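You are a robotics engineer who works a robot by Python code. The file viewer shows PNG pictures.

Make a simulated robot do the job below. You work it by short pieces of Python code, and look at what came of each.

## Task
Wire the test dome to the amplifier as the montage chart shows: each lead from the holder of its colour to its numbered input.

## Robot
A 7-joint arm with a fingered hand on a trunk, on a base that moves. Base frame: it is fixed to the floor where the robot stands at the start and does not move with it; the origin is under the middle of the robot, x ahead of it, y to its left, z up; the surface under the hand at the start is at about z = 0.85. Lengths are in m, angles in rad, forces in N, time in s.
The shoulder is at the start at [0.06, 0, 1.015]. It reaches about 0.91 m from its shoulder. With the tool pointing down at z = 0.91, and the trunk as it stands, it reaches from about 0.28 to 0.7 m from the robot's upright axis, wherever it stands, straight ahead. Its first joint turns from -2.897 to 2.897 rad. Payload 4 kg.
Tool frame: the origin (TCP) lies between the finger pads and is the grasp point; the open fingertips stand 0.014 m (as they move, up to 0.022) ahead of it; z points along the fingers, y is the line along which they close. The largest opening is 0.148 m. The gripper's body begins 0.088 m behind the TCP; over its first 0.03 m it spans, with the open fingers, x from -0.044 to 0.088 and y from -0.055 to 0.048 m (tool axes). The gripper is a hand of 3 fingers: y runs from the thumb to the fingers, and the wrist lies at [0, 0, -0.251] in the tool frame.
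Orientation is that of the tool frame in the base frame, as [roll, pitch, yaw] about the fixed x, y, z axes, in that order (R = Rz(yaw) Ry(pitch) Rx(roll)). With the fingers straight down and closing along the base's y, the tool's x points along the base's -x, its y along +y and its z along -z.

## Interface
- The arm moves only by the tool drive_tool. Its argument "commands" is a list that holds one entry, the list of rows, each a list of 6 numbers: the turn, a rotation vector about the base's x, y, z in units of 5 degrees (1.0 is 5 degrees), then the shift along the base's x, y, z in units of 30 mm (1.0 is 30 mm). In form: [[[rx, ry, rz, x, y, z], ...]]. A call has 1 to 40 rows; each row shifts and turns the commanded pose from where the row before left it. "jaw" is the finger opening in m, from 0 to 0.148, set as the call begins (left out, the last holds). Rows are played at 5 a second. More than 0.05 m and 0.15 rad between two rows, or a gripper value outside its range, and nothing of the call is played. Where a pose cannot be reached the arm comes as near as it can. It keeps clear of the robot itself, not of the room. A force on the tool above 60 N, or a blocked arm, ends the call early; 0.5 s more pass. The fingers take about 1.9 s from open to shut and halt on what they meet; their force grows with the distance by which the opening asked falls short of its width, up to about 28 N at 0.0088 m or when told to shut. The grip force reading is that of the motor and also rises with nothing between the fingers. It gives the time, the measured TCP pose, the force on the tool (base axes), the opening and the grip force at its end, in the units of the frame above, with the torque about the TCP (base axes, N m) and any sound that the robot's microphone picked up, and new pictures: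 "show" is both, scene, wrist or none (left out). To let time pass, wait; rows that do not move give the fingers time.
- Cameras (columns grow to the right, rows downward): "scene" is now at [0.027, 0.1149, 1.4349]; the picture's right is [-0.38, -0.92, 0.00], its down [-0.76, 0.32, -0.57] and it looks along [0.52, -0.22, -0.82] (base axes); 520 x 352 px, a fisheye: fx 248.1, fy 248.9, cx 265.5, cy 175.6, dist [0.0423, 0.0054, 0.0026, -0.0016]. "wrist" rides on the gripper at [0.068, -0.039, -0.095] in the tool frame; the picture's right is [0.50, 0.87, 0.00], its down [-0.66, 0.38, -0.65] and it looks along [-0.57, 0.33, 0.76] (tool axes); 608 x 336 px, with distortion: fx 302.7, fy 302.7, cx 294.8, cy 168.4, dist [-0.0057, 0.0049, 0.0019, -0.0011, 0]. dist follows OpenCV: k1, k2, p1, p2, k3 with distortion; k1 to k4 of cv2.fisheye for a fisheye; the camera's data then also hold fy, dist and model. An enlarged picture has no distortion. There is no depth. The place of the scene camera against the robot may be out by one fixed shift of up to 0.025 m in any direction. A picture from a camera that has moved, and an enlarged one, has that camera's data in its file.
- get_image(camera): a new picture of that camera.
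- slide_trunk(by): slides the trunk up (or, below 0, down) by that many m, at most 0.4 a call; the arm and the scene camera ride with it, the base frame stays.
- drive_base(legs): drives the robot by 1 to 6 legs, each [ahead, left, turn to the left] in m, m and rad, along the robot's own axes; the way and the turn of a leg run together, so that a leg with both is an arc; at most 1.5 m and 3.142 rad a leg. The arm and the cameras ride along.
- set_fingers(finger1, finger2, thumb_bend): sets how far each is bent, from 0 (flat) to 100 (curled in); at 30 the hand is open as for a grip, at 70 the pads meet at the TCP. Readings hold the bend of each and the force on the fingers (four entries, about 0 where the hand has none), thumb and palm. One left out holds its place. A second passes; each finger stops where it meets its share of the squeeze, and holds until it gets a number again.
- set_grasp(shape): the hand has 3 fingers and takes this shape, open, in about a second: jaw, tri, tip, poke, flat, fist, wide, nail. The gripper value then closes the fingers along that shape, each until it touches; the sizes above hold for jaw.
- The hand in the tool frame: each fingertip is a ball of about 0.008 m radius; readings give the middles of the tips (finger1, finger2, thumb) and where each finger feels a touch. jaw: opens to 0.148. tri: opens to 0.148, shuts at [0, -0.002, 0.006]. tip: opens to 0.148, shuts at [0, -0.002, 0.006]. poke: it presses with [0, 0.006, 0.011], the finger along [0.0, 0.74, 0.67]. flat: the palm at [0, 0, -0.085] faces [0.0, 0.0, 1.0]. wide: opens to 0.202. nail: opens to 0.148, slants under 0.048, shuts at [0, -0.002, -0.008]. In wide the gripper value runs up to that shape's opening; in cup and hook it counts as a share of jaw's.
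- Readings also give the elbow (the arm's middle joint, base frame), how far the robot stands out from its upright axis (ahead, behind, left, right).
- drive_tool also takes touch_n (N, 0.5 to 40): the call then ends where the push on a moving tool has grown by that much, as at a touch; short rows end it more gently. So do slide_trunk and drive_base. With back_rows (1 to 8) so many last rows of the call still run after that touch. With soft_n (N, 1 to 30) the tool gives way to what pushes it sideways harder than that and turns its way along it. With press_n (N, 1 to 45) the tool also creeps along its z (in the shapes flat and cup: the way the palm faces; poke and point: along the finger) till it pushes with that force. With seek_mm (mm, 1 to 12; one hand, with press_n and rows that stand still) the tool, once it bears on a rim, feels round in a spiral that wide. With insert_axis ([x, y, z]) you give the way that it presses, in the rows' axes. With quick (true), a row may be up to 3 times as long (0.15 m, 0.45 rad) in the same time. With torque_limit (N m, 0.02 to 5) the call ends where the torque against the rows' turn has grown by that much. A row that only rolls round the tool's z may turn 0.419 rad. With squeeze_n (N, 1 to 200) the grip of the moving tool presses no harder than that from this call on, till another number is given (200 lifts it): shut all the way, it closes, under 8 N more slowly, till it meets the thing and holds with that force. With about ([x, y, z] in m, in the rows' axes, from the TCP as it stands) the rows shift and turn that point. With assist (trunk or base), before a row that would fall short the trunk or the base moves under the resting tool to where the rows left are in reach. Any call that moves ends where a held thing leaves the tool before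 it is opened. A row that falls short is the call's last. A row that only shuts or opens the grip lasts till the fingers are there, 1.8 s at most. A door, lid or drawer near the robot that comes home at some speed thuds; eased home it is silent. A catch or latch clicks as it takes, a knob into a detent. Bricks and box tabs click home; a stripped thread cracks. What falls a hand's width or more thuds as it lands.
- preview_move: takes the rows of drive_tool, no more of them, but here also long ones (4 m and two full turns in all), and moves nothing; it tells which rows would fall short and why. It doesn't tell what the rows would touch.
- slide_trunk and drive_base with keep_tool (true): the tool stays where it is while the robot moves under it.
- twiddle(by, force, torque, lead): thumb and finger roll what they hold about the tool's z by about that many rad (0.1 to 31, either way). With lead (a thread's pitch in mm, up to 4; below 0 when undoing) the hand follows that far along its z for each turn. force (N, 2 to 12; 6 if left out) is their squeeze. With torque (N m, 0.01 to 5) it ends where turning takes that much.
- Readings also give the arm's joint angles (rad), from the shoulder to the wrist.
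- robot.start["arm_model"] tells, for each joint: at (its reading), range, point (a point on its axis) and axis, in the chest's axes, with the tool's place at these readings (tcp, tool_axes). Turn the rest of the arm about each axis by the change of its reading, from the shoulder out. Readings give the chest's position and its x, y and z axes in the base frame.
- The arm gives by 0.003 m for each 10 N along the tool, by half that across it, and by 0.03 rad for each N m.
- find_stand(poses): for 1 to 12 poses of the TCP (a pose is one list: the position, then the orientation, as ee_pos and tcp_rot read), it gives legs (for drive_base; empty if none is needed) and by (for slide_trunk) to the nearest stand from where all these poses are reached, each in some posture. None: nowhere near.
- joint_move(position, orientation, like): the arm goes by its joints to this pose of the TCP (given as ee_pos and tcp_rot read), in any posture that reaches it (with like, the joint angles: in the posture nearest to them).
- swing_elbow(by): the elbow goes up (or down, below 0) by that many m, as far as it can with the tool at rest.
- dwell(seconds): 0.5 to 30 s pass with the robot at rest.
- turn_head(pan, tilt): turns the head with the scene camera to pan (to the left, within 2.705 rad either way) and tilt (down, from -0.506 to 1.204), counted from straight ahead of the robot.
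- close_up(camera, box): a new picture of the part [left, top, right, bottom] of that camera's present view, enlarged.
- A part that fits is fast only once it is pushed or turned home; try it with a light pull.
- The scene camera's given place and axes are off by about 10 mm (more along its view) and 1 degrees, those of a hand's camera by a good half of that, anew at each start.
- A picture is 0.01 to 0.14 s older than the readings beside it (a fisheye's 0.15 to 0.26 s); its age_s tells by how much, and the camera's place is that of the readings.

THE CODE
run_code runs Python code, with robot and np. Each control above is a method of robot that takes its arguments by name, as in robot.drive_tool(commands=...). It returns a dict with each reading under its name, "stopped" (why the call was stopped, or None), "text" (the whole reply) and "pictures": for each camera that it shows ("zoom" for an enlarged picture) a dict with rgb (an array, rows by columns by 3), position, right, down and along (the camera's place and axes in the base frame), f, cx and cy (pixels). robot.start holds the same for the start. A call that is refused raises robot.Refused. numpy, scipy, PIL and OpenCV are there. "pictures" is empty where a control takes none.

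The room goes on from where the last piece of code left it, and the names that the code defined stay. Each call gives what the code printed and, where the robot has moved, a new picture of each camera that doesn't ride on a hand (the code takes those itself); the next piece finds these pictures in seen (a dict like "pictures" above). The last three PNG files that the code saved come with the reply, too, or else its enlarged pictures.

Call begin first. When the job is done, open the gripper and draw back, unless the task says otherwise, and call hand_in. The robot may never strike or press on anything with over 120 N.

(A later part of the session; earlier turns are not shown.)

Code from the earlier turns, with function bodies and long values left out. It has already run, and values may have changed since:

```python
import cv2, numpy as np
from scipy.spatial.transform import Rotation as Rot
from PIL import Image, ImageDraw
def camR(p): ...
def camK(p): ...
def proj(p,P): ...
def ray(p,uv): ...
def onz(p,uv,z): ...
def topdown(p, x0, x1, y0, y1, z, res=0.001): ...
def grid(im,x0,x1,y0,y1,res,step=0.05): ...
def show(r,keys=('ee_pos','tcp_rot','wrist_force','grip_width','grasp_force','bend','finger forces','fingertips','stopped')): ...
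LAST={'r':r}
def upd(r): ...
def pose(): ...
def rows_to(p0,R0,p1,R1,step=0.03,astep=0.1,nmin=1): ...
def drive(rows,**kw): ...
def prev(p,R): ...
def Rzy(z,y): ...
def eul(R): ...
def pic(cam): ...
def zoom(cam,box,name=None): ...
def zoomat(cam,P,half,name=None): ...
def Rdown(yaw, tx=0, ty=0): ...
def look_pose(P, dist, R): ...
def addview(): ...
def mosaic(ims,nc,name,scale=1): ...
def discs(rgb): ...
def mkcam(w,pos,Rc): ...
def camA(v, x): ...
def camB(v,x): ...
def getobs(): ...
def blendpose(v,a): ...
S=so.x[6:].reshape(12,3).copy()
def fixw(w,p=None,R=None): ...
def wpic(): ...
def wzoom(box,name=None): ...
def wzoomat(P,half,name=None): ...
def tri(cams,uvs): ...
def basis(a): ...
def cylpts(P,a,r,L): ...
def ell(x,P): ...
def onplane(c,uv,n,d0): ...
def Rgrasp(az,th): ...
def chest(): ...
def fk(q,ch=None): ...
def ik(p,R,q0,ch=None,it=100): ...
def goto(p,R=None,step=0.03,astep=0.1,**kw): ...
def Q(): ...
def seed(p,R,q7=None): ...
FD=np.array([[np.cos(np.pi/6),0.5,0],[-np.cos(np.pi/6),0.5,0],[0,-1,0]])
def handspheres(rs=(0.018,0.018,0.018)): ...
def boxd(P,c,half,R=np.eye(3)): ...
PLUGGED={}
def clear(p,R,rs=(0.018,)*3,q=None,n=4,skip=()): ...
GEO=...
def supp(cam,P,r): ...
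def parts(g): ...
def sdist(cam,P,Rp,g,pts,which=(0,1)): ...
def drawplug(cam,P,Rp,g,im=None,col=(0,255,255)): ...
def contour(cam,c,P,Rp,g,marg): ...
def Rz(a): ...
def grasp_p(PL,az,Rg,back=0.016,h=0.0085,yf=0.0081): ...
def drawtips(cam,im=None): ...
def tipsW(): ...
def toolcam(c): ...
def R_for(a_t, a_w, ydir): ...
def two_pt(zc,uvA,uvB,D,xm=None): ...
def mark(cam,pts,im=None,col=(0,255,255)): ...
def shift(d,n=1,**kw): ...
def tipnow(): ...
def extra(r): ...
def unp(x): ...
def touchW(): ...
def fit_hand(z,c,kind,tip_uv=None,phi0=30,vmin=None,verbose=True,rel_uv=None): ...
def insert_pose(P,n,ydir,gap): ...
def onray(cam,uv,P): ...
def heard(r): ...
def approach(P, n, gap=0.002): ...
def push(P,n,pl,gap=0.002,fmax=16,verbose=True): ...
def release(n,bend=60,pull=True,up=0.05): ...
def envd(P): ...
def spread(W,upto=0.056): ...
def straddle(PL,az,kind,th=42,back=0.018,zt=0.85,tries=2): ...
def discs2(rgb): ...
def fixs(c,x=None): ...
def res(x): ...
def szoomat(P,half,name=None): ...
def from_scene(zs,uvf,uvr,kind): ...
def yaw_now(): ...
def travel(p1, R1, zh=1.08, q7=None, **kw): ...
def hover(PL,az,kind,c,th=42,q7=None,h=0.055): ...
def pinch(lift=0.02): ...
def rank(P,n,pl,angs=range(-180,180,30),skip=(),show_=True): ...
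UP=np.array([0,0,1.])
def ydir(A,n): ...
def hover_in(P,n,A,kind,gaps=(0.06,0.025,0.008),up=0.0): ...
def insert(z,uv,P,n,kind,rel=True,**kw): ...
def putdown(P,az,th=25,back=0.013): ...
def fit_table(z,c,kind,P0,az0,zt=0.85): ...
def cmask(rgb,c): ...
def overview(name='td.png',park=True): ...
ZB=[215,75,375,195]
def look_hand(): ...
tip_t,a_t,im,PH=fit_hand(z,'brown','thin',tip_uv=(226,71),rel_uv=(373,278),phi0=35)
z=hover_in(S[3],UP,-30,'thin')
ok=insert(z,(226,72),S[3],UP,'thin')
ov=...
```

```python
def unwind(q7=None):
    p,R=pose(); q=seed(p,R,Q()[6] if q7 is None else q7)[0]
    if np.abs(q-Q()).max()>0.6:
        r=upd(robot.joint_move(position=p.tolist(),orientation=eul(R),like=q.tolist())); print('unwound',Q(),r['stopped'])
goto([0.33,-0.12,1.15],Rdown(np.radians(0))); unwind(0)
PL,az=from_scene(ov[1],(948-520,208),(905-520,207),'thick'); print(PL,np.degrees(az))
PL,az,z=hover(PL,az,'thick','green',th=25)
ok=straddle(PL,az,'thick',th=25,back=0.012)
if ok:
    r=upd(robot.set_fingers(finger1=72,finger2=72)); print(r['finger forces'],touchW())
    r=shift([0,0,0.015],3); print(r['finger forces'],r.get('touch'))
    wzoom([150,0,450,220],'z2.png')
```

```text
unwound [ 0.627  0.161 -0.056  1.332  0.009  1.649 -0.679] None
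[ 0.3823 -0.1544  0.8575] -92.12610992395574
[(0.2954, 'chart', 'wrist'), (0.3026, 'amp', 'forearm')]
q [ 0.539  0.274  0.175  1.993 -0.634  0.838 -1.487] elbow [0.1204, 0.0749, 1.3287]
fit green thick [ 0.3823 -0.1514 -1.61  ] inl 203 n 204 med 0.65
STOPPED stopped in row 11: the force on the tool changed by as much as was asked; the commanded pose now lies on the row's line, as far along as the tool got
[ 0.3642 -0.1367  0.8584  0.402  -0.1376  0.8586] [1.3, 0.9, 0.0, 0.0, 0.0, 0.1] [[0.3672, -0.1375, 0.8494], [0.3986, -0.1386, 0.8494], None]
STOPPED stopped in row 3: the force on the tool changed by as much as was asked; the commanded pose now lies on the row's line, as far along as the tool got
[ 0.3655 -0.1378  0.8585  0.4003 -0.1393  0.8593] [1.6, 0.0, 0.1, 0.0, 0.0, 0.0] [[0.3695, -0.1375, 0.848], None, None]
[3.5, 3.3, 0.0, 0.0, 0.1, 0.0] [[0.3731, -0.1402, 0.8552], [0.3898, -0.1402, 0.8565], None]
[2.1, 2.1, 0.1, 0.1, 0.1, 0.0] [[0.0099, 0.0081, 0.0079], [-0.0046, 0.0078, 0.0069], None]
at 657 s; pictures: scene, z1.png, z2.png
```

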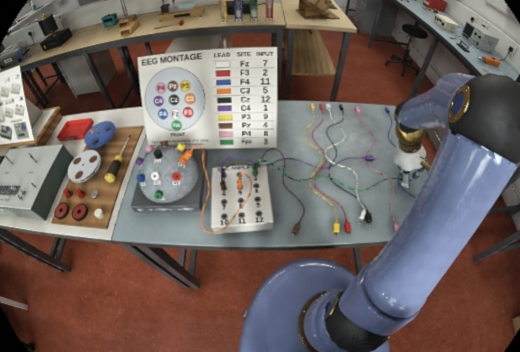

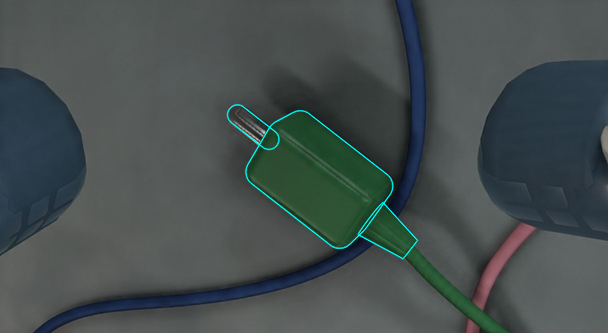

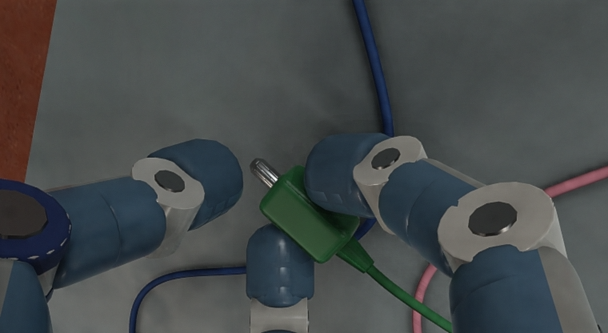

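```python
p,R=pose(); r=goto(p+[0,0.03,0.07],step=0.012); print(r['finger forces'],r['wrist_force'])
wzoom([150,0,450,220],'z1.png');
```

```text
[2.1, 2.1, 0.0, 0.0, 0.0, 0.0] [1.2, 0.0, 0.5]
at 659 s; pictures: scene, z1.png
```

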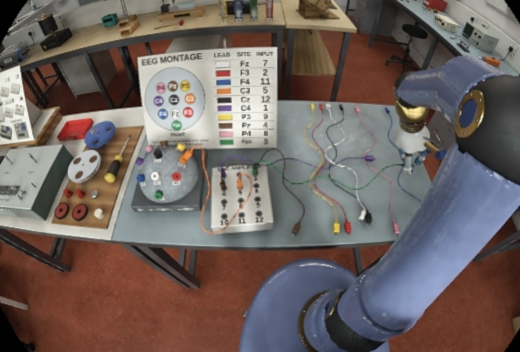

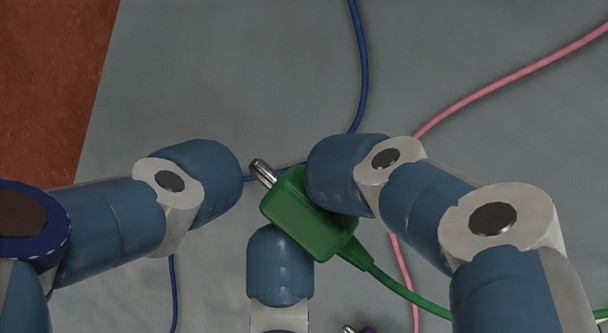

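```python
for P_,a_ in (([0.41,-0.03,1.10],-80),([0.50,0.06,1.17],-50),([0.60,0.12,1.13],-25),([0.70,0.17,0.97],-15)):
    r=goto(P_,Rgrasp(np.radians(a_),np.radians(25)),step=0.015,astep=0.08); print(r['finger forces'][:2],r['wrist_force'],clear(*pose(),q=Q(),n=1),Q())
Rg=Rgrasp(np.radians(-15),np.radians(25)); pg=grasp_p(np.array([0.725,0.185,0.8575]),np.radians(-15),Rg,back=0.012,h=0.0105); print(clear(pg,Rg,q=ik(pg,Rg,Q())[0]),prev(pg,Rg))
putdown([0.725,0.185],np.radians(-15),back=0.012)
zb=wzoom([150,0,450,220],'z1.png')
ov=overview()
```

```text
[2.1, 2.1] [-0.1, 0.8, 0.0] [(0.2312, 'table', 'f1tip')] [ 0.419  0.077  0.295  1.672 -0.464  1.283 -1.763]
[2.0, 2.2] [-0.1, 0.0, 0.6] [(0.1973, 'chart', 'f2pip')] [ 0.307  0.216  0.412  1.279 -0.442  1.419 -2.178]
[2.1, 2.1] [-1.4, -0.5, -0.1] [(0.0927, 'chart', 'f2pip')] [ 0.236  0.464  0.492  1.091 -0.478  1.281 -2.477]
[2.0, 2.2] [0.1, 0.2, 0.1] [(0.0094, 'chart', 'palm')] [ 0.105  0.836  0.464  0.953 -0.593  1.047 -2.522]
[(-0.0258, 'chart', 'forearm'), (0.0021, 'table', 'f1tip'), (0.1772, 'p_green', 'forearm'), (0.1834, 'amp', 'forearm')] every row is in reach
fingertips at the last pose, as now bent (base frame): [[0.709, 0.173, 0.859], [0.717, 0.2, 0.858], [0.736, 0.182, 0.871]]
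STOPPED stopped in row 7: the force on the tool changed by as much as was asked; the commanded pose now lies on the row's line, as far along as the tool got
[0.7098 0.1715 0.8593 0.7179 0.1985 0.8599]
goto err [-0.001   0.0005 -0.0313] 0.002000000000000036 ['out of reach, approached as far as the arm can: row 1 (row 1: the arm is stretched; short by 0.015 m and 0.0 rad)']
goto err [ 0.0457 -0.0106 -0.0697] 0.4296022484886191 ['out of reach, approached as far as the arm can: row 1 (row 1: the arm is stretched; short by 0.016 m and 0.087 rad)']
q [ 0.99   0.337 -0.161  1.161  0.052  1.642 -0.094] elbow [0.0839, 0.0111, 1.3192]
at 694 s; pictures: scene, z1.png, td.png
```

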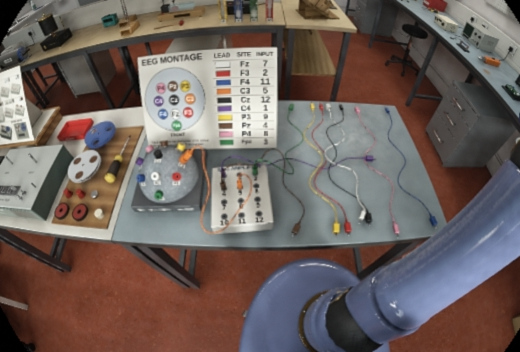

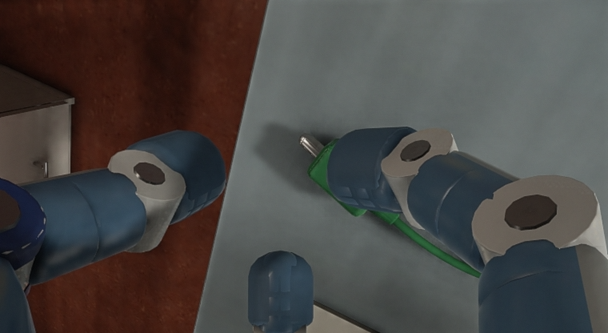

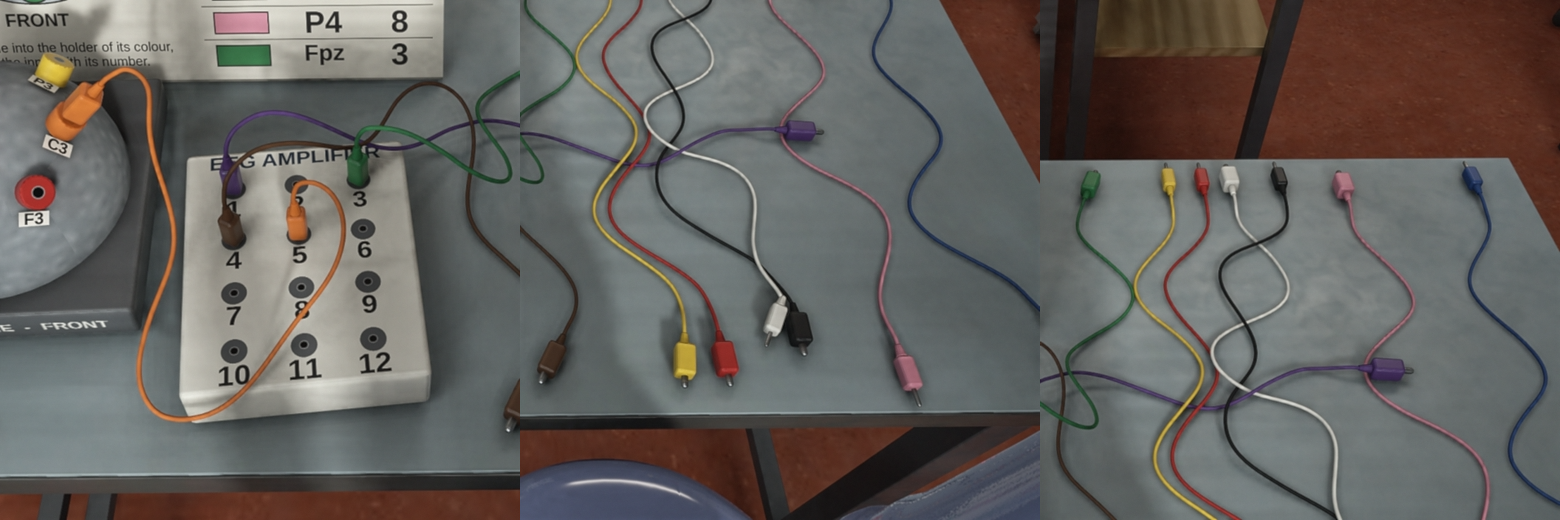

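```python
def hover(PL,az,kind,c,th=42,q7=None,h=0.055):
    Rg=Rgrasp(az,np.radians(th)); pg=grasp_p(PL,az,Rg,back=0.018,h=0.009)
    cl_=clear(pg,Rg,rs=(0.02,)*3,q=seed(pg,Rg,q7)[0],skip=('table',),n=2); print(cl_)
    assert cl_[0][0]>0.006,'no room'
    a=np.array([np.cos(az),np.sin(az),0]); side=np.cross(a,[0,0,1])
    travel(pg+[0,0,h]-0.02*a+0.012*side,Rg,q7=q7,jaw=0.06); upd(robot.dwell(seconds=0.5))
    z=wzoomat(PL-0.012*a,55)
    P,A=fit_table(z,c,kind,PL,az)
    Image.fromarray(drawplug(z,P,Rz(A),GEO[kind])).save('z1.png')
    return P,A,z
def travel(p1,R1,zh=1.08,q7=None,**kw):
    p0,R0=pose(); p1=np.array(p1)
    z=R1[:,2]; ax=np.cross(z,[0,0,-1]); s=np.linalg.norm(ax)
    Ru=R1 if s<1e-6 else Rot.from_rotvec(ax/s*np.arctan2(s,-z[2])).as_matrix()@R1
    y1=np.arctan2(Ru[1,1],Ru[0,1]); y0=yaw_now(); cp=chest()[0]+[0.06,0,0]
    def within(a):
        d=(a-cp)[:2]; L=np.linalg.norm(d); a[:2]=cp[:2]+d*np.clip(L,0.27,0.48)/L; return a
    a0=within(np.r_[(p0-0.12*R0[:,2])[:2],max(zh,p0[2])]); a1=within(np.r_[(p1-0.12*z)[:2],max(zh,p1[2])])
    if p0[2]<zh-0.1: goto([p0[0]*0.8+a0[0]*0.2,p0[1]*0.8+a0[1]*0.2,(p0[2]+zh)/2],R0,**kw)
    goto(a0,Rdown(y0),**kw)
    q=Q(); d0=np.arctan2(*(a0-cp)[1::-1]); d1=np.arctan2(*(a1-cp)[1::-1])
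    rel0=(y0-d0+np.pi)%(2*np.pi)-np.pi
    if abs(rel0+q[6])>np.pi: rel0-=2*np.pi*np.sign(rel0+q[6])
    rel1=(y1-d1+np.pi)%(2*np.pi)-np.pi
    if q7 is not None and abs(rel1+q7)>np.pi: rel1-=2*np.pi*np.sign(rel1+q7)
    rel1=np.clip(rel1,-2.85,2.85)
    dy=(rel1+d1)-(rel0+d0); n=max(1,int(np.ceil(abs(dy)/1.2)))
    for k in range(1,n+1): goto(within(a0+(a1-a0)*k/n),Rdown(y0+dy*k/n),astep=0.13)
    if a1[2]>p1[2]+0.06: goto(np.r_[p1[:2]*0.7+a1[:2]*0.3,(a1[2]+p1[2])/2+0.01],R1)
    r=goto(p1,R1); print('q',Q(),'elbow',r['elbow'],clear(*pose(),q=Q(),n=1,skip=('table',)))
PL,az=from_scene(ov[2],(1167-1040,170),(1171-1040,196),'thin'); print(PL,np.degrees(az))
PL,az,z=hover(PL,az,'thin','yellow',th=48,q7=2.5)
```

```text
[0.7366 0.106  0.8559] -1.2896830682264158
[(0.0861, 'chart', 'forearm'), (0.18, 'amp', 'forearm')]
q [0.082 0.63  0.016 1.606 0.489 0.075 2.621] elbow [0.2375, 0.116, 1.2626] [(0.0961, 'chart', 'palm')]
fit yellow thin [ 0.7339  0.1061 -0.0141] inl 173 n 175 med 0.30
at 703 s; pictures: scene, z1.png
```

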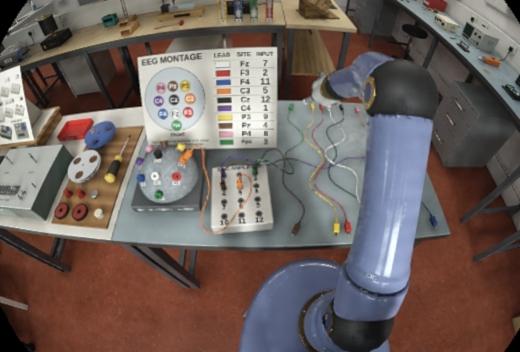

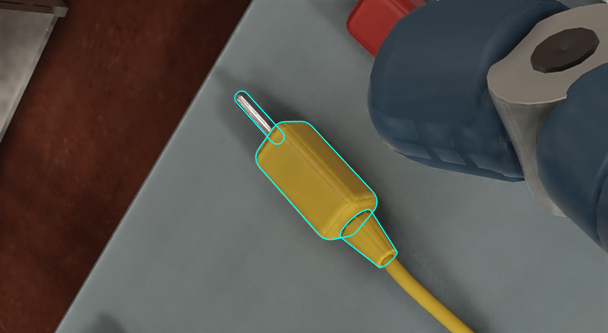

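```python
ok=straddle(PL,az,'thin',th=46,back=0.0175,tries=2)
if ok and pinch():
    p,R=pose(); goto(p+[-0.05,0,0.07],step=0.015)
    goto([0.52,0.11,1.03],Rdown(np.radians(-165)),step=0.02,astep=0.08)
    goto([0.40,0.20,1.06],Rdown(np.radians(-80)),step=0.02,astep=0.1)
    goto([0.33,0.27,1.04],Rdown(np.radians(-20)),step=0.02,astep=0.1)
    z=look_hand()
```

```text
STOPPED stopped in row 11: the force on the tool changed by as much as was asked; the commanded pose now lies on the row's line, as far along as the tool got
[0.7135 0.088  0.8588 0.7139 0.1238 0.8589] [0.2, 0.8, 0.0, 0.1, 0.1, 0.0] [None, [0.7192, 0.1202, 0.8505], None]
[0.7155 0.0912 0.8583 0.7156 0.1204 0.8591] [1.1, 0.5, 0.0, 0.0, 0.0, 0.0] [[0.7192, 0.0922, 0.8491], [0.7195, 0.1178, 0.8496], None]
pinch [1.5, 1.1] [[0.7191, 0.0995, 0.8563], [0.7176, 0.1138, 0.8573], None]
lift [1.2, 1.2] [[0.0049, 0.0075, 0.007], [-0.0062, 0.0061, 0.0072], None]
closed [10.5, 10.8, 0.0, 0.0, 3.4, 0.0] [[0.0103, 0.0038, 0.0059], [-0.012, 0.0054, 0.0059], [0.0, -0.0037, 0.0041]] [[0.0042, 0.003, 0.0059], [-0.0076, 0.005, 0.0059], [0.0004, 0.0, 0.0082]]
hold [12.0, 12.0, 0.0, 0.0, 2.5, 0.0] [0.08, -0.05, -0.25]
at 730 s; pictures: scene, z2.png, z1.png
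```

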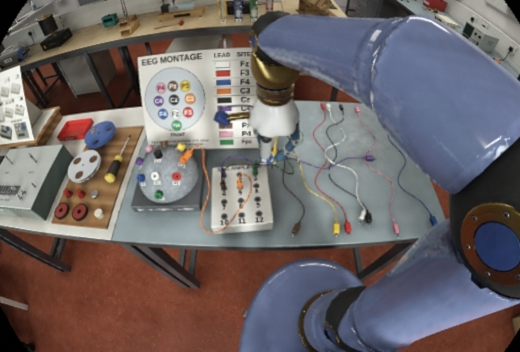

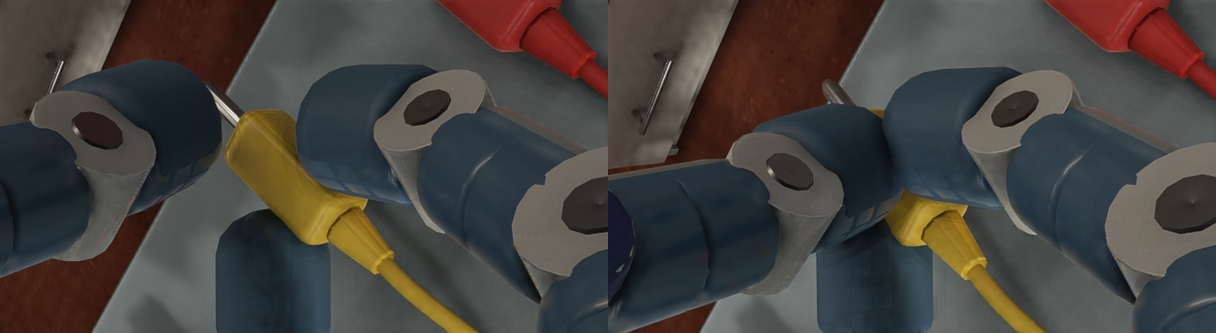

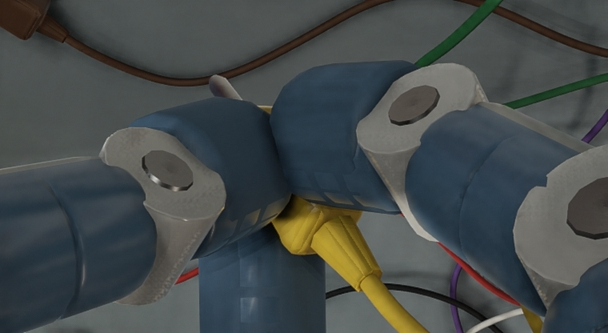

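```python
tip_t,a_t,im,PH=fit_hand(z,'yellow','thin',tip_uv=(218,84),rel_uv=(367,279),phi0=35)
Image.fromarray(im).save('z2.png')
rank(S[8],UP,0.014,angs=range(-60,61,20))
```

```text
in hand: back 0.0198 side 0.0000 off 0.0048 phi 32.6 yaw -4.6 roll -3.2 n 61 med 0.45 extra [ 0.1 -3.  -0.8 -0.5  0.4  1.1  1.6] tip [-0.0042 -0.0098  0.036 ] a [-0.0796 -0.5365  0.8401]
-60 ik 0.000 q [-0.9  0.2 -0.   2.2 -0.7  1.   2.4] [(0.0046, 'amp', 'thd'), (0.0192, 'p_orange', 'f1dip'), (0.0461, 'p_green', 'f1dip')]
-40 ik 0.000 q [-1.   0.1 -0.   2.4 -0.8  0.8  2.2] [(0.0046, 'amp', 'thd'), (0.0196, 'p_orange', 'f1dip'), (0.0494, 'table', 'thd')]
-20 ik 0.000 q [-0.9 -0.1  0.   2.5 -0.9  0.6  2. ] [(0.0046, 'amp', 'thd'), (0.0241, 'p_orange', 'f1dip'), (0.0494, 'table', 'thd')]
0 ik 0.034 q [-0.8 -0.2  0.   2.6 -1.   0.4  1.6] [(0.0046, 'amp', 'thd'), (0.0312, 'p_orange', 'f1dip'), (0.0494, 'table', 'thd')]
20 ik 0.064 q [-0.6 -0.2 -0.1  2.6 -0.1  0.1  0.2] [(0.0046, 'amp', 'thd'), (0.0384, 'p_orange', 'f1d'), (0.0494, 'table', 'thd')]
40 ik 0.036 q [-0.3 -0.2 -0.   2.6  1.   0.4 -1.3] [(0.0046, 'amp', 'thd'), (0.0442, 'p_orange', 'f1d'), (0.0494, 'table', 'thd')]
60 ik 0.000 q [-0.1 -0.1  0.   2.5  0.9  0.6 -1.7] [(0.0046, 'amp', 'thd'), (0.0421, 'p_orange', 'f2d'), (0.0445, 'p_green', 'f2dip')]
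at 730 s; pictures: z2.png
```

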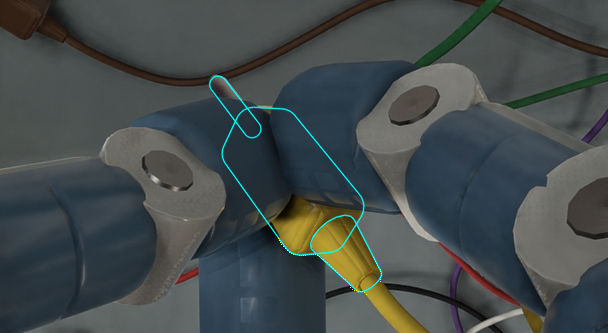

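```python
z=hover_in(S[8],UP,-40,'thin')
```

```text
q [-0.518  0.019  0.442  2.321 -0.764  0.909  2.149] F [0.22, -0.15, -0.26] [8.7, 8.8, 0.1, 0.0, 4.5, 0.0]
pred [[216.1878  72.2855]]
at 735 s; pictures: scene, z1.png
```

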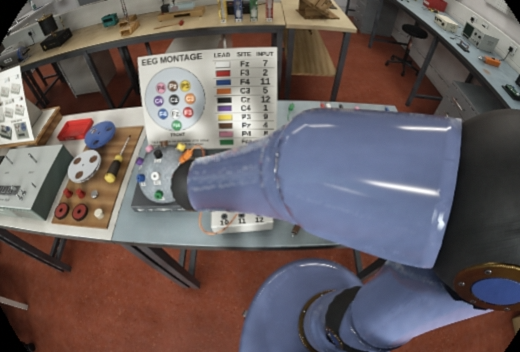

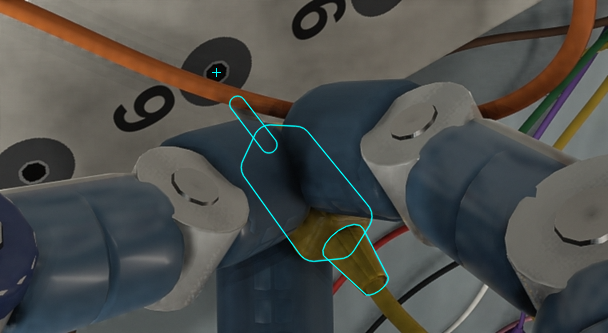

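```python
print(LAST['r']['fingertips'],LAST['r'].get('touch'))
z2=wzoom(ZB); zt=toolcam(z2); mosaic([z2['rgb'],drawplug(zt,*PH,GEO['thin'])],2,'z1.png')
```

```text
[[0.0103, 0.0031, 0.0061], [-0.0127, 0.0054, 0.0051], [-0.0002, -0.004, 0.0027]] [[0.0043, 0.0026, 0.0045], [-0.0089, 0.0036, 0.0046], [0.0, 0.0011, 0.0063]]
at 735 s; pictures: z1.png
```

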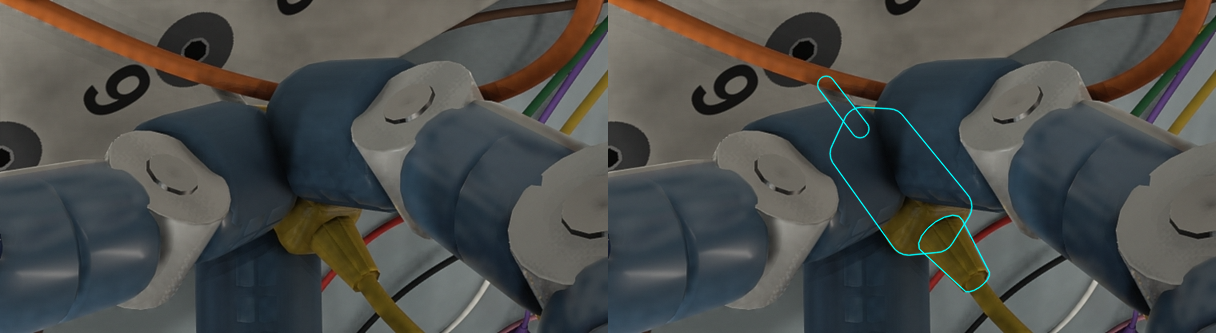

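```python
tip_t,a_t,im,PH=fit_hand(z2,'yellow','thin',tip_uv=(215,84),rel_uv=(365,279),phi0=33)
ok=insert(z2,(194,50),S[8],UP,'thin')
if ok:
    PLUGGED['p_yellow']=(S[8],UP,0.008); ov=overview()
```

```text
in hand: back 0.0193 side -0.0002 off 0.0037 phi 32.2 yaw -5.0 roll -0.7 n 64 med 0.70 extra [-0.9 -3.3 -0.2  0.  -0.1  0.3  0.1] tip [-0.0042 -0.0103  0.0356] a [-0.0879 -0.5308  0.8429]
corr [-0.0001  0.0001 -0.0001]
-0.5/-0.3:-0.2,0.5 1.0/0.6:0.1,0.5 2.5/2.4:0.5,0.4 4.0/3.7:0.8,0.8 5.5/4.8:2.2,0.4 7.0/6.6:1.9,0.6 8.5/7.4:1.7,0.3 10.0/8.0:3.9,1.0 11.5/10.1:5.2,0.8 13.0/11.5:7.1,1.2 14.5/12.2:6.7,1.3 16.0/14.7:6.4,1.3 ['heard: snap']
F [-1.27 -0.09  6.36] fingers [9.4, 10.6, 0.0, 0.1, 5.2, 0.1]
pull [3.8, 1.2, -0.7, -2.8]
after [0.5, -0.6, -0.5] [0.0, 0.0, 0.1, 0.0, 0.0, 0.0] []
q [ 0.447  0.485 -1.072  1.164  0.428  1.705 -0.349] elbow [0.1511, 0.03, 1.3025] [(0.3909, 'amp', 'forearm')]
at 765 s; pictures: scene, z1.png, td.png
```

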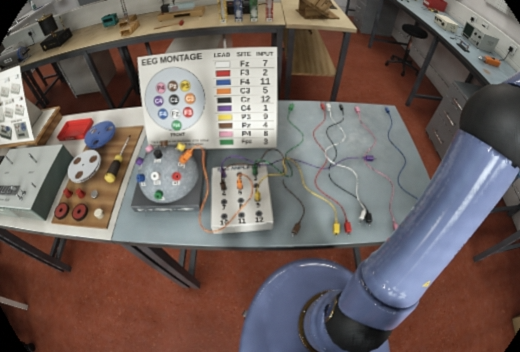

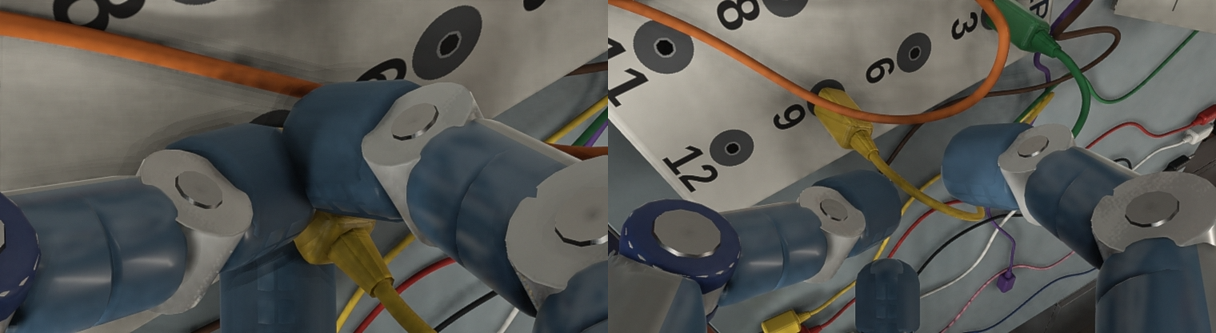

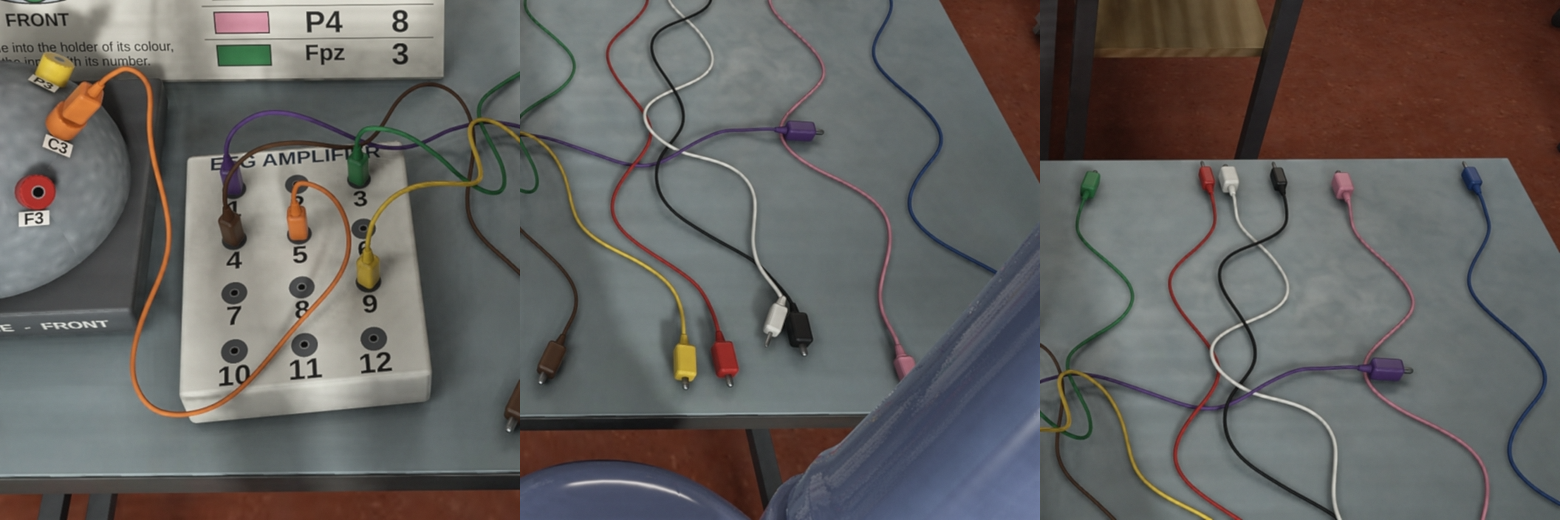

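```python
unwind()
PL,az=from_scene(ov[2],(1205-1040,169),(1211-1040,194),'thin'); print(PL,np.degrees(az))
PL,az,z=hover(PL,az,'thin','red',th=40,q7=2.5)
def drag(PL,az,kind,d,finger=1,th=35,back=0.013,roll=15,jaw=0.03):
    a=np.array([np.cos(az),np.sin(az),0]); T=GEO[kind]['T']
    R=Rot.from_rotvec(a*np.radians(roll)*(-1 if finger==1 else 1)).as_matrix()@Rgrasp(az,np.radians(th))
    r_=0.008+jaw*0.485; ft=FD[finger]*r_+[0,0,0.006]; other=FD[1-finger]*r_+[0,0,0.006]
    assert (R@other)[2]>(R@ft)[2]
    tgt=PL-back*a; tgt[2]=0.85+T+0.009; p=tgt-R@ft
    goto(p+[0,0,0.015],R,jaw=jaw,step=0.015)
    r=shift([0,0,-0.019],10,touch_n=2.0); print(tipsW()[finger],r['finger forces'],touchW())
    if r['finger forces'][finger]<1.0: r=shift([0,0,-0.001],1); print(r['finger forces'])
    r=shift(d,max(2,int(np.linalg.norm(d)/0.003))); print(r['finger forces'],touchW())
    shift([0,0,0.03],4)
drag(PL,az,'thin',[-0.008,0.036,0])
PL=PL+[-0.008,0.033,0]
def relook(PL,az,kind,c,th=42,h=0.055):
    Rg=Rgrasp(az,np.radians(th)); pg=grasp_p(PL,az,Rg,back=0.018,h=0.009)
    a=np.array([np.cos(az),np.sin(az),0]); side=np.cross(a,[0,0,1])
    goto(pg+[0,0,h]-0.02*a+0.012*side,Rg,jaw=0.06); upd(robot.dwell(seconds=0.5))
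    z=wzoomat(PL-0.012*a,65); P,A=fit_table(z,c,kind,PL,az)
    Image.fromarray(drawplug(z,P,Rz(A),GEO[kind])).save('z2.png')
    return P,A,z
PL,az,z=relook(PL,az,'thin','red')
```

```text
unwound [ 1.049  0.33  -0.068  1.161  0.016  1.644 -0.065] None
[0.7383 0.0667 0.8559] 0.4076369567308725
[(0.1224, 'chart', 'forearm'), (0.2264, 'amp', 'forearm')]
q [ 0.12   0.693 -0.044  1.407  0.367  0.367  2.688] elbow [0.2506, 0.1049, 1.2506] [(0.1384, 'chart', 'palm')]
fit red thin [0.7369 0.0683 0.0468] inl 175 n 177 med 0.56
STOPPED stopped in row 10: the force on the tool changed by as much as was asked; the commanded pose now lies on the row's line, as far along as the tool got
[0.7231 0.0663 0.8718] [0.1, 1.4, 0.0, 0.0, 0.0, 0.0] [None, [0.7187, 0.0672, 0.862], None]
[0.0, 0.1, 0.1, 0.1, 0.1, 0.0] None
numpy/_core/fromnumeric.py:3860: RuntimeWarning: Mean of empty slice.
  return _methods._mean(a, axis=axis, dtype=dtype,
numpy/_core/_methods.py:144: RuntimeWarning: invalid value encountered in scalar divide
  ret = ret.dtype.type(ret / rcount)
fit red thin [0.7289 0.1013 0.0468] inl 0 n 0 med nan
at 785 s; pictures: scene, z1.png, z2.png
```

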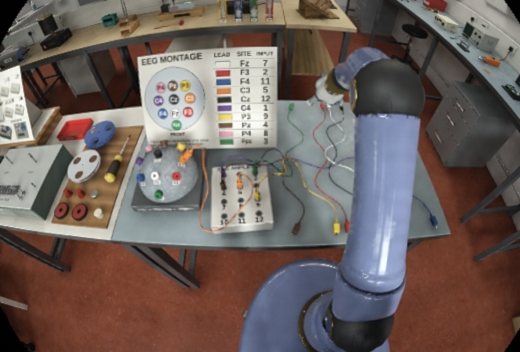

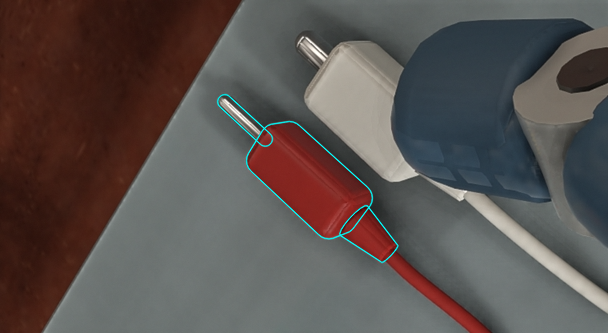

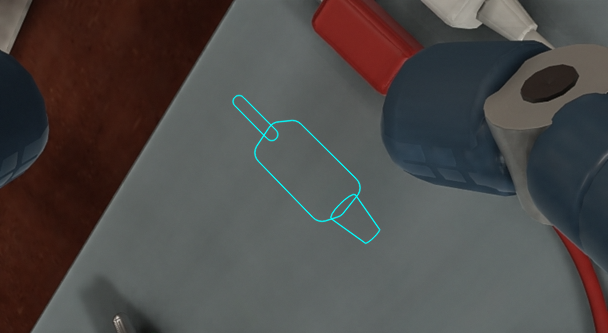

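```python
PL,az,z=relook(np.array([0.735,0.072,0.856]),0.05,'thin','red',h=0.065)
PW,azW=fit_table(z,'white','thick',np.array([0.736,0.044,0.857]),0.0)
Image.fromarray(drawplug(z,PW,Rz(azW),GEO['thick'],drawplug(z,PL,Rz(az),GEO['thin']))).save('z2.png')
```

```text
fit red thin [0.7361 0.0681 0.0336] inl 142 n 143 med 0.82
fit white thick [0.7326 0.0485 0.3331] inl 37 n 96 med 4.04
at 786 s; pictures: scene, z2.png
```

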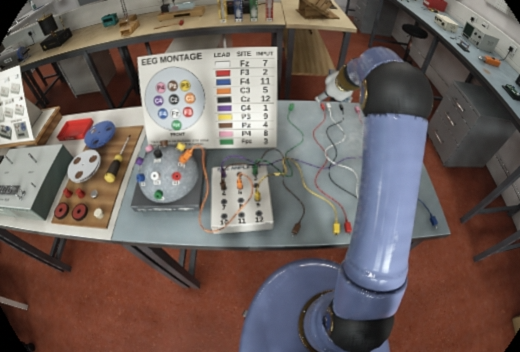

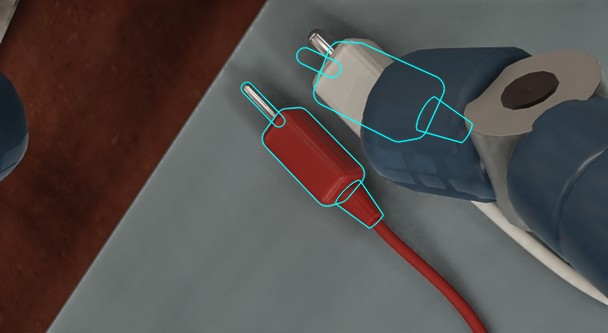

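```python
def sweep(path,R,finger,jaw,zt=0.85,hover=0.03,land=True):
    r_=0.008+jaw*0.485; ft=FD[finger]*r_+[0,0,0.006]
    P0=np.r_[path[0],zt+0.0095]
    goto(P0-R@ft+[0,0,hover],R,jaw=jaw,step=0.015)
    r=shift([0,0,-hover-0.002],int(hover/0.002),touch_n=2.0); print('down',tipsW()[finger],r['finger forces'],touchW())
    if tipsW()[finger][2]>zt+0.0125: print('NOT DOWN'); shift([0,0,hover],4); return False
    shift([0,0,0.001])
    for a,b in zip(path[:-1],path[1:]):
        d=np.r_[np.array(b)-a,0]; r=shift(d,max(1,int(np.linalg.norm(d)/0.003)),touch_n=5); print(tipsW()[finger],r['finger forces'][:2],r['finger forces'][4])
        if r['stopped']: break
    shift([0,0,hover],4); return True
R=Rot.from_rotvec([np.radians(15),0,0]).as_matrix()@Rgrasp(0,np.radians(32))
print((R@(FD*0.03).T).T)
sweep([(0.688,0.053),(0.697,0.060),(0.705,0.072),(0.716,0.086),(0.718,0.094)],R,0,0.05)
PL,az,z=relook(np.array([0.735,0.10,0.856]),-0.2,'thin','red',h=0.065)
```

```text
[[-0.0127 -0.023  -0.0144]
 [-0.0127  0.0272 -0.001 ]
 [ 0.0254 -0.0041  0.0154]]
down [0.6857 0.0526 0.8586] [0.5, 0.0, 0.0, 0.1, 0.0, 0.0] [[0.6875, 0.0583, 0.8502], None, None]
[0.6946 0.057  0.8595] [0.0, 0.0] 0.0
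[0.7033 0.0713 0.8604] [0.0, 0.0] 0.0
[0.7157 0.0868 0.8601] [0.1, 0.0] 0.0
[0.7159 0.0917 0.8589] [0.1, 0.1] 0.0
fit red thin [ 0.7501  0.1002 -0.032 ] inl 141 n 142 med 0.60
at 798 s; pictures: scene, z2.png
```

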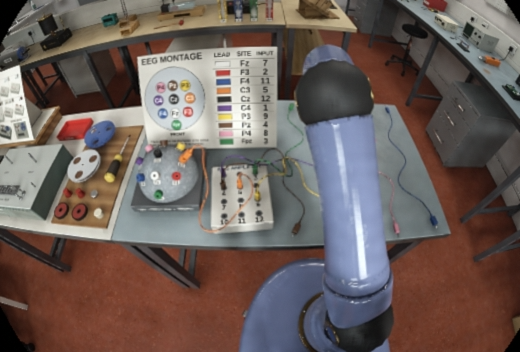

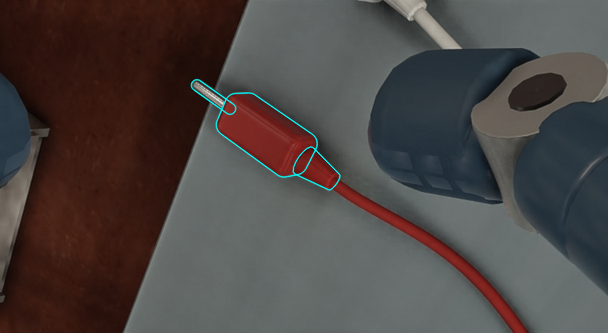

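```python
ok=straddle(PL,az,'thin',th=52,back=0.018,tries=1)
if ok and pinch():
    p,R=pose(); goto(p+[-0.05,0,0.07],step=0.015)
    goto([0.52,0.11,1.03],Rdown(np.radians(-165)),step=0.02,astep=0.08)
    goto([0.43,0.22,1.06],Rdown(np.radians(-140)),step=0.02,astep=0.1)
    z=look_hand()
```

```text
[0.7303 0.0836 0.8582 0.7324 0.1189 0.8579] [0.5, 0.0, 0.0, 0.1, 0.1, 0.1] [[0.7301, 0.0808, 0.8492], None, None]
STOPPED stopped in row 3: the force on the tool changed by as much as was asked; the commanded pose now lies on the row's line, as far along as the tool got
[0.7317 0.0864 0.8591 0.7336 0.116  0.8592] [0.7, 0.8, 0.1, 0.0, 0.1, 0.1] [[0.7325, 0.0827, 0.8508], [0.7337, 0.1184, 0.8508], None]
pinch [1.2, 1.2] [[0.7331, 0.0949, 0.8587], [0.7339, 0.1069, 0.8592], None]
lift [1.5, 1.4] [[0.0061, 0.0066, 0.006], [-0.0057, 0.0076, 0.0075], None]
closed [9.9, 10.5, 0.0, 0.1, 3.5, 0.0] [[0.011, 0.0047, 0.0059], [-0.0117, 0.0054, 0.0054], [-0.0004, -0.0037, 0.0041]] [[0.0069, 0.0048, 0.0044], [-0.0058, 0.0049, 0.0067], [0.0, 0.0015, 0.0075]]
hold [11.1, 11.3, 0.0, 0.0, 2.6, 0.1] [0.22, 0.15, 0.23]
at 821 s; pictures: scene, z2.png, z1.png
```

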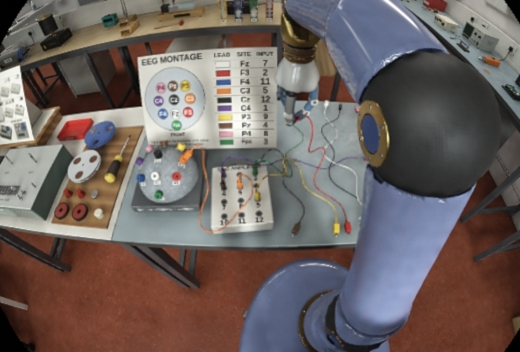

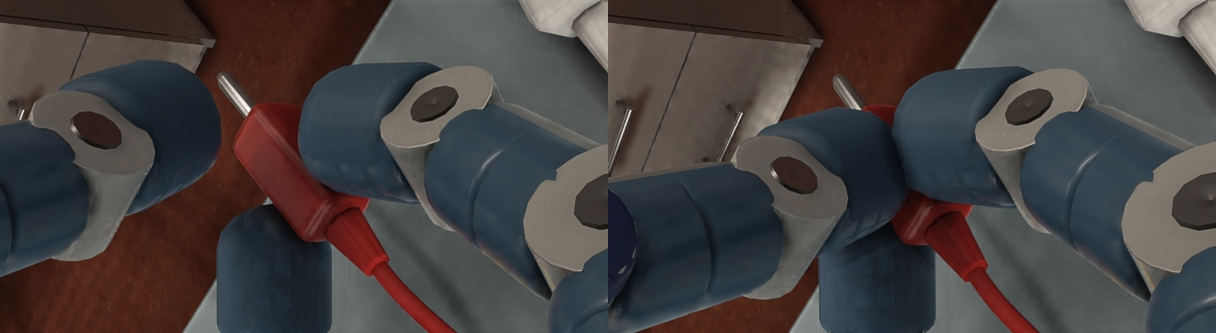

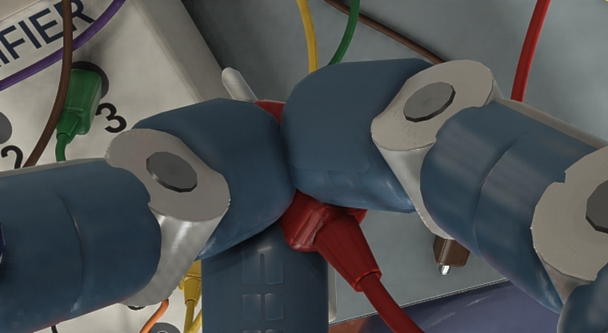

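```python
tip_t,a_t,im,PH=fit_hand(z,'red','thin',tip_uv=(230,77),rel_uv=(368,280),phi0=33)
Image.fromarray(im).save('z2.png')
rank(S[1],UP,0.014,angs=range(-180,180,15))
```

```text
in hand: back 0.0212 side -0.0003 off 0.0056 phi 30.9 yaw -2.1 roll 2.7 n 80 med 0.69 extra [-1.6 -1.4  0.7 -0.1  1.2 -0.3  0.9] tip [-0.0028 -0.0082  0.0377] a [-0.0371 -0.5127  0.8578]
-180 ik 0.000 q [-0.4  0.7  0.   1.3  0.2  1.7 -2.8] [(0.0049, 'p_green', 'f1dip'), (0.0055, 'p_purple', 'f2dip'), (0.0065, 'amp', 'thd')]
-165 ik 0.000 q [-0.5  0.8  0.   1.2  0.1  1.7 -2.9] [(0.0042, 'p_purple', 'f2dip'), (0.0065, 'amp', 'thd'), (0.0077, 'p_green', 'f1dip')]
-150 ik 0.004 q [-0.4  0.8  0.3  1.2 -0.2  1.7 -3. ] [(0.006, 'p_purple', 'f2dip'), (0.0065, 'amp', 'thd'), (0.0125, 'p_green', 'f1dip')]
-135 ik 0.000 q [-0.6  0.8 -0.   1.2 -0.1  1.7  3. ] [(0.0065, 'amp', 'thd'), (0.0102, 'p_purple', 'f2dip'), (0.0174, 'p_green', 'f1d')]
-120 ik 0.000 q [-0.7  0.7 -0.   1.3 -0.2  1.6  2.8] [(0.0057, 'p_purple', 'thdip'), (0.0065, 'amp', 'thd'), (0.0131, 'e_orange', 'palm')]
-105 ik 0.000 q [-0.7  0.7 -0.   1.4 -0.3  1.5  2.6] [(-0.004, 'p_purple', 'thdip'), (0.0065, 'amp', 'thd'), (0.0066, 'e_orange', 'palm')]
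-90 ik 0.000 q [-0.8  0.6 -0.   1.5 -0.4  1.4  2.5] [(-0.0127, 'p_purple', 'thdip'), (0.0042, 'p_orange', 'f2dip'), (0.0062, 'e_orange', 'palm')]
-75 ik 0.000 q [-0.8  0.5 -0.   1.7 -0.5  1.3  2.3] [(-0.0115, 'p_purple', 'thdip'), (0.0009, 'e_orange', 'cam'), (0.0029, 'p_orange', 'f2dip')]
-60 ik 0.000 q [-0.8  0.4 -0.   1.8 -0.6  1.1  2.2] [(-0.0159, 'e_orange', 'cam'), (-0.0024, 'p_purple', 'thdip'), (0.0015, 'p_brown', 'thm')]
-45 ik 0.000 q [-0.9  0.3 -0.   2.  -0.7  1.   2.1] [(-0.0108, 'p_brown', 'thm'), (0.0053, 'e_orange', 'cam'), (0.0065, 'amp', 'thd')]
-30 ik 0.000 q [-0.8  0.2 -0.   2.1 -0.8  0.8  1.9] [(-0.0055, 'p_brown', 'thm'), (0.0048, 'p_orange', 'thdip'), (0.0065, 'amp', 'thd')]
-15 ik 0.000 q [-0.8  0.2 -0.   2.2 -0.8  0.6  1.7] [(-0.0048, 'p_orange', 'thdip'), (0.0053, 'p_purple', 'f1dip'), (0.0065, 'amp', 'thd')]
0 ik 0.000 q [-0.7  0.1  0.   2.3 -0.8  0.4  1.4] [(-0.0141, 'p_orange', 'thdip'), (0.0052, 'p_green', 'f2dip'), (0.0052, 'p_purple', 'f1dip')]
15 ik 0.000 q [-0.6  0.  -0.   2.4 -0.6  0.3  0.9] [(-0.0128, 'p_orange', 'thdip'), (0.004, 'p_green', 'f2dip'), (0.0065, 'amp', 'thd')]
30 ik 0.000 q [-0.5  0.  -0.   2.4  0.3  0.2 -0.3] [(-0.0034, 'p_orange', 'thdip'), (0.0003, 'p_yellow', 'thpip'), (0.0057, 'p_green', 'f2dip')]
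45 ik 0.000 q [-0.4  0.1  0.   2.3  0.8  0.4 -1.1] [(0.0063, 'p_orange', 'thdip'), (0.0063, 'p_yellow', 'thpip'), (0.0065, 'amp', 'thd')]
60 ik 0.000 q [-0.3  0.1 -0.   2.3  0.8  0.5 -1.5] [(0.0056, 'p_green', 'thdip'), (0.0064, 'p_orange', 'f1d'), (0.0065, 'amp', 'thd')]
75 ik 0.000 q [-0.2  0.2  0.   2.2  0.8  0.7 -1.7] [(-0.0041, 'p_green', 'thdip'), (0.0041, 'p_orange', 'f1dip'), (0.0065, 'amp', 'thd')]
90 ik 0.000 q [-0.2  0.3  0.   2.   0.7  0.9 -1.9] [(-0.0129, 'p_green', 'thdip'), (0.0039, 'p_orange', 'f1dip'), (0.0065, 'amp', 'thd')]
105 ik 0.000 q [-0.2  0.4  0.   1.9  0.6  1.1 -2. ] [(-0.0117, 'p_green', 'thdip'), (0.0065, 'amp', 'thd'), (0.0067, 'p_orange', 'f1dip')]
120 ik 0.000 q [-0.2  0.5  0.   1.7  0.5  1.2 -2.2] [(-0.0026, 'p_green', 'thdip'), (0.0065, 'amp', 'thd'), (0.0112, 'p_orange', 'f1d')]
135 ik 0.000 q [-0.3  0.6  0.   1.6  0.4  1.3 -2.3] [(0.0065, 'amp', 'thd'), (0.0071, 'p_green', 'thdip'), (0.0159, 'p_orange', 'f1d')]
150 ik 0.000 q [-0.3  0.6  0.   1.5  0.4  1.5 -2.4] [(0.0065, 'amp', 'thd'), (0.0079, 'p_green', 'f1d'), (0.0147, 'p_purple', 'f2dip')]
165 ik 0.000 q [-0.4  0.7  0.   1.3  0.3  1.6 -2.6] [(0.0051, 'p_green', 'f1dip'), (0.0065, 'amp', 'thd'), (0.0093, 'p_purple', 'f2dip')]
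at 821 s; pictures: z2.png
```

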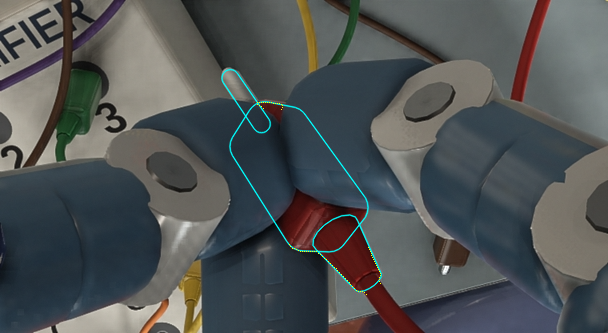

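```python
z=hover_in(S[1],UP,-130,'thin',gaps=(0.09,0.06))
w=wzoom([120,0,440,200]); Image.fromarray(mark(w,[S[1]+[0,0,h] for h in (0,0.01,0.02,0.03,0.04,0.05)])).save('z1.png')
zs=szoomat(S[1]+[0,0,0.03],30); Image.fromarray(mark(zs,[S[1]+[0,0,h] for h in (0,0.01,0.02,0.03,0.04,0.05)])).save('z2.png')
```

```text
q [-0.801  0.707 -0.311  1.122 -0.028  1.824  2.761] F [-0.24, -0.44, -0.48] [11.6, 11.6, 0.1, 0.0, 2.5, 0.0]
pred [[142.4286 -67.5508]]
at 826 s; pictures: scene, z1.png, z2.png
```

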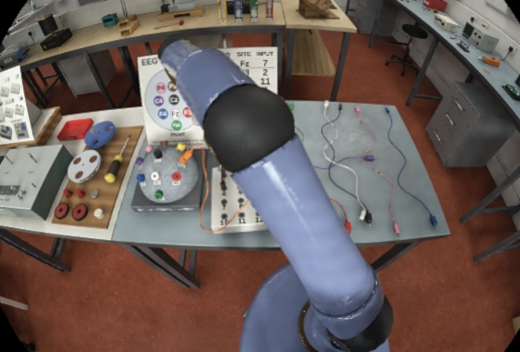

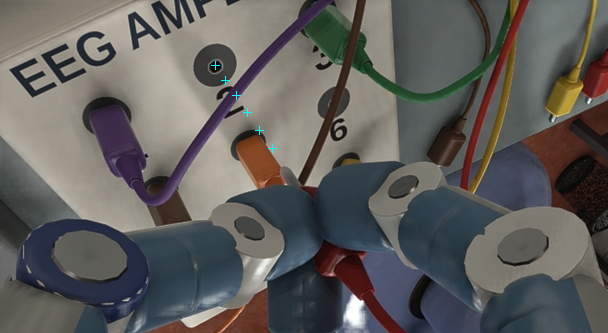

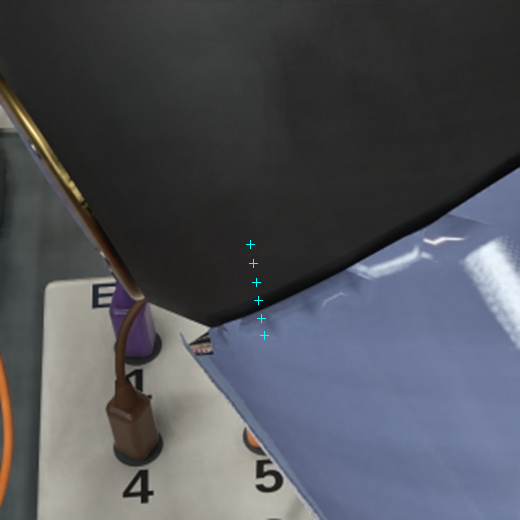

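```python
z=hover_in(S[1],UP,-130,'thin',gaps=(0.045,0.025)); a=np.array(Image.open('z1.png'))
z=hover_in(S[1],UP,-130,'thin',gaps=(0.018,0.008)); b=np.array(Image.open('z1.png')); mosaic([a,b],2,'z1.png')
```

```text
q [-0.801  0.735 -0.309  1.182 -0.016  1.744  2.777] F [0.16, 0.06, -0.26] [8.4, 8.8, 0.0, 0.0, 5.1, 0.1]
pred [[193.7325  16.2046]]
q [-0.805  0.749 -0.307  1.215 -0.009  1.696  2.782] F [0.53, 0.01, 0.35] [8.5, 8.8, 0.0, 0.1, 5.1, 0.0]
pred [[232.3801  68.7686]]
at 831 s; pictures: scene, z1.png
```

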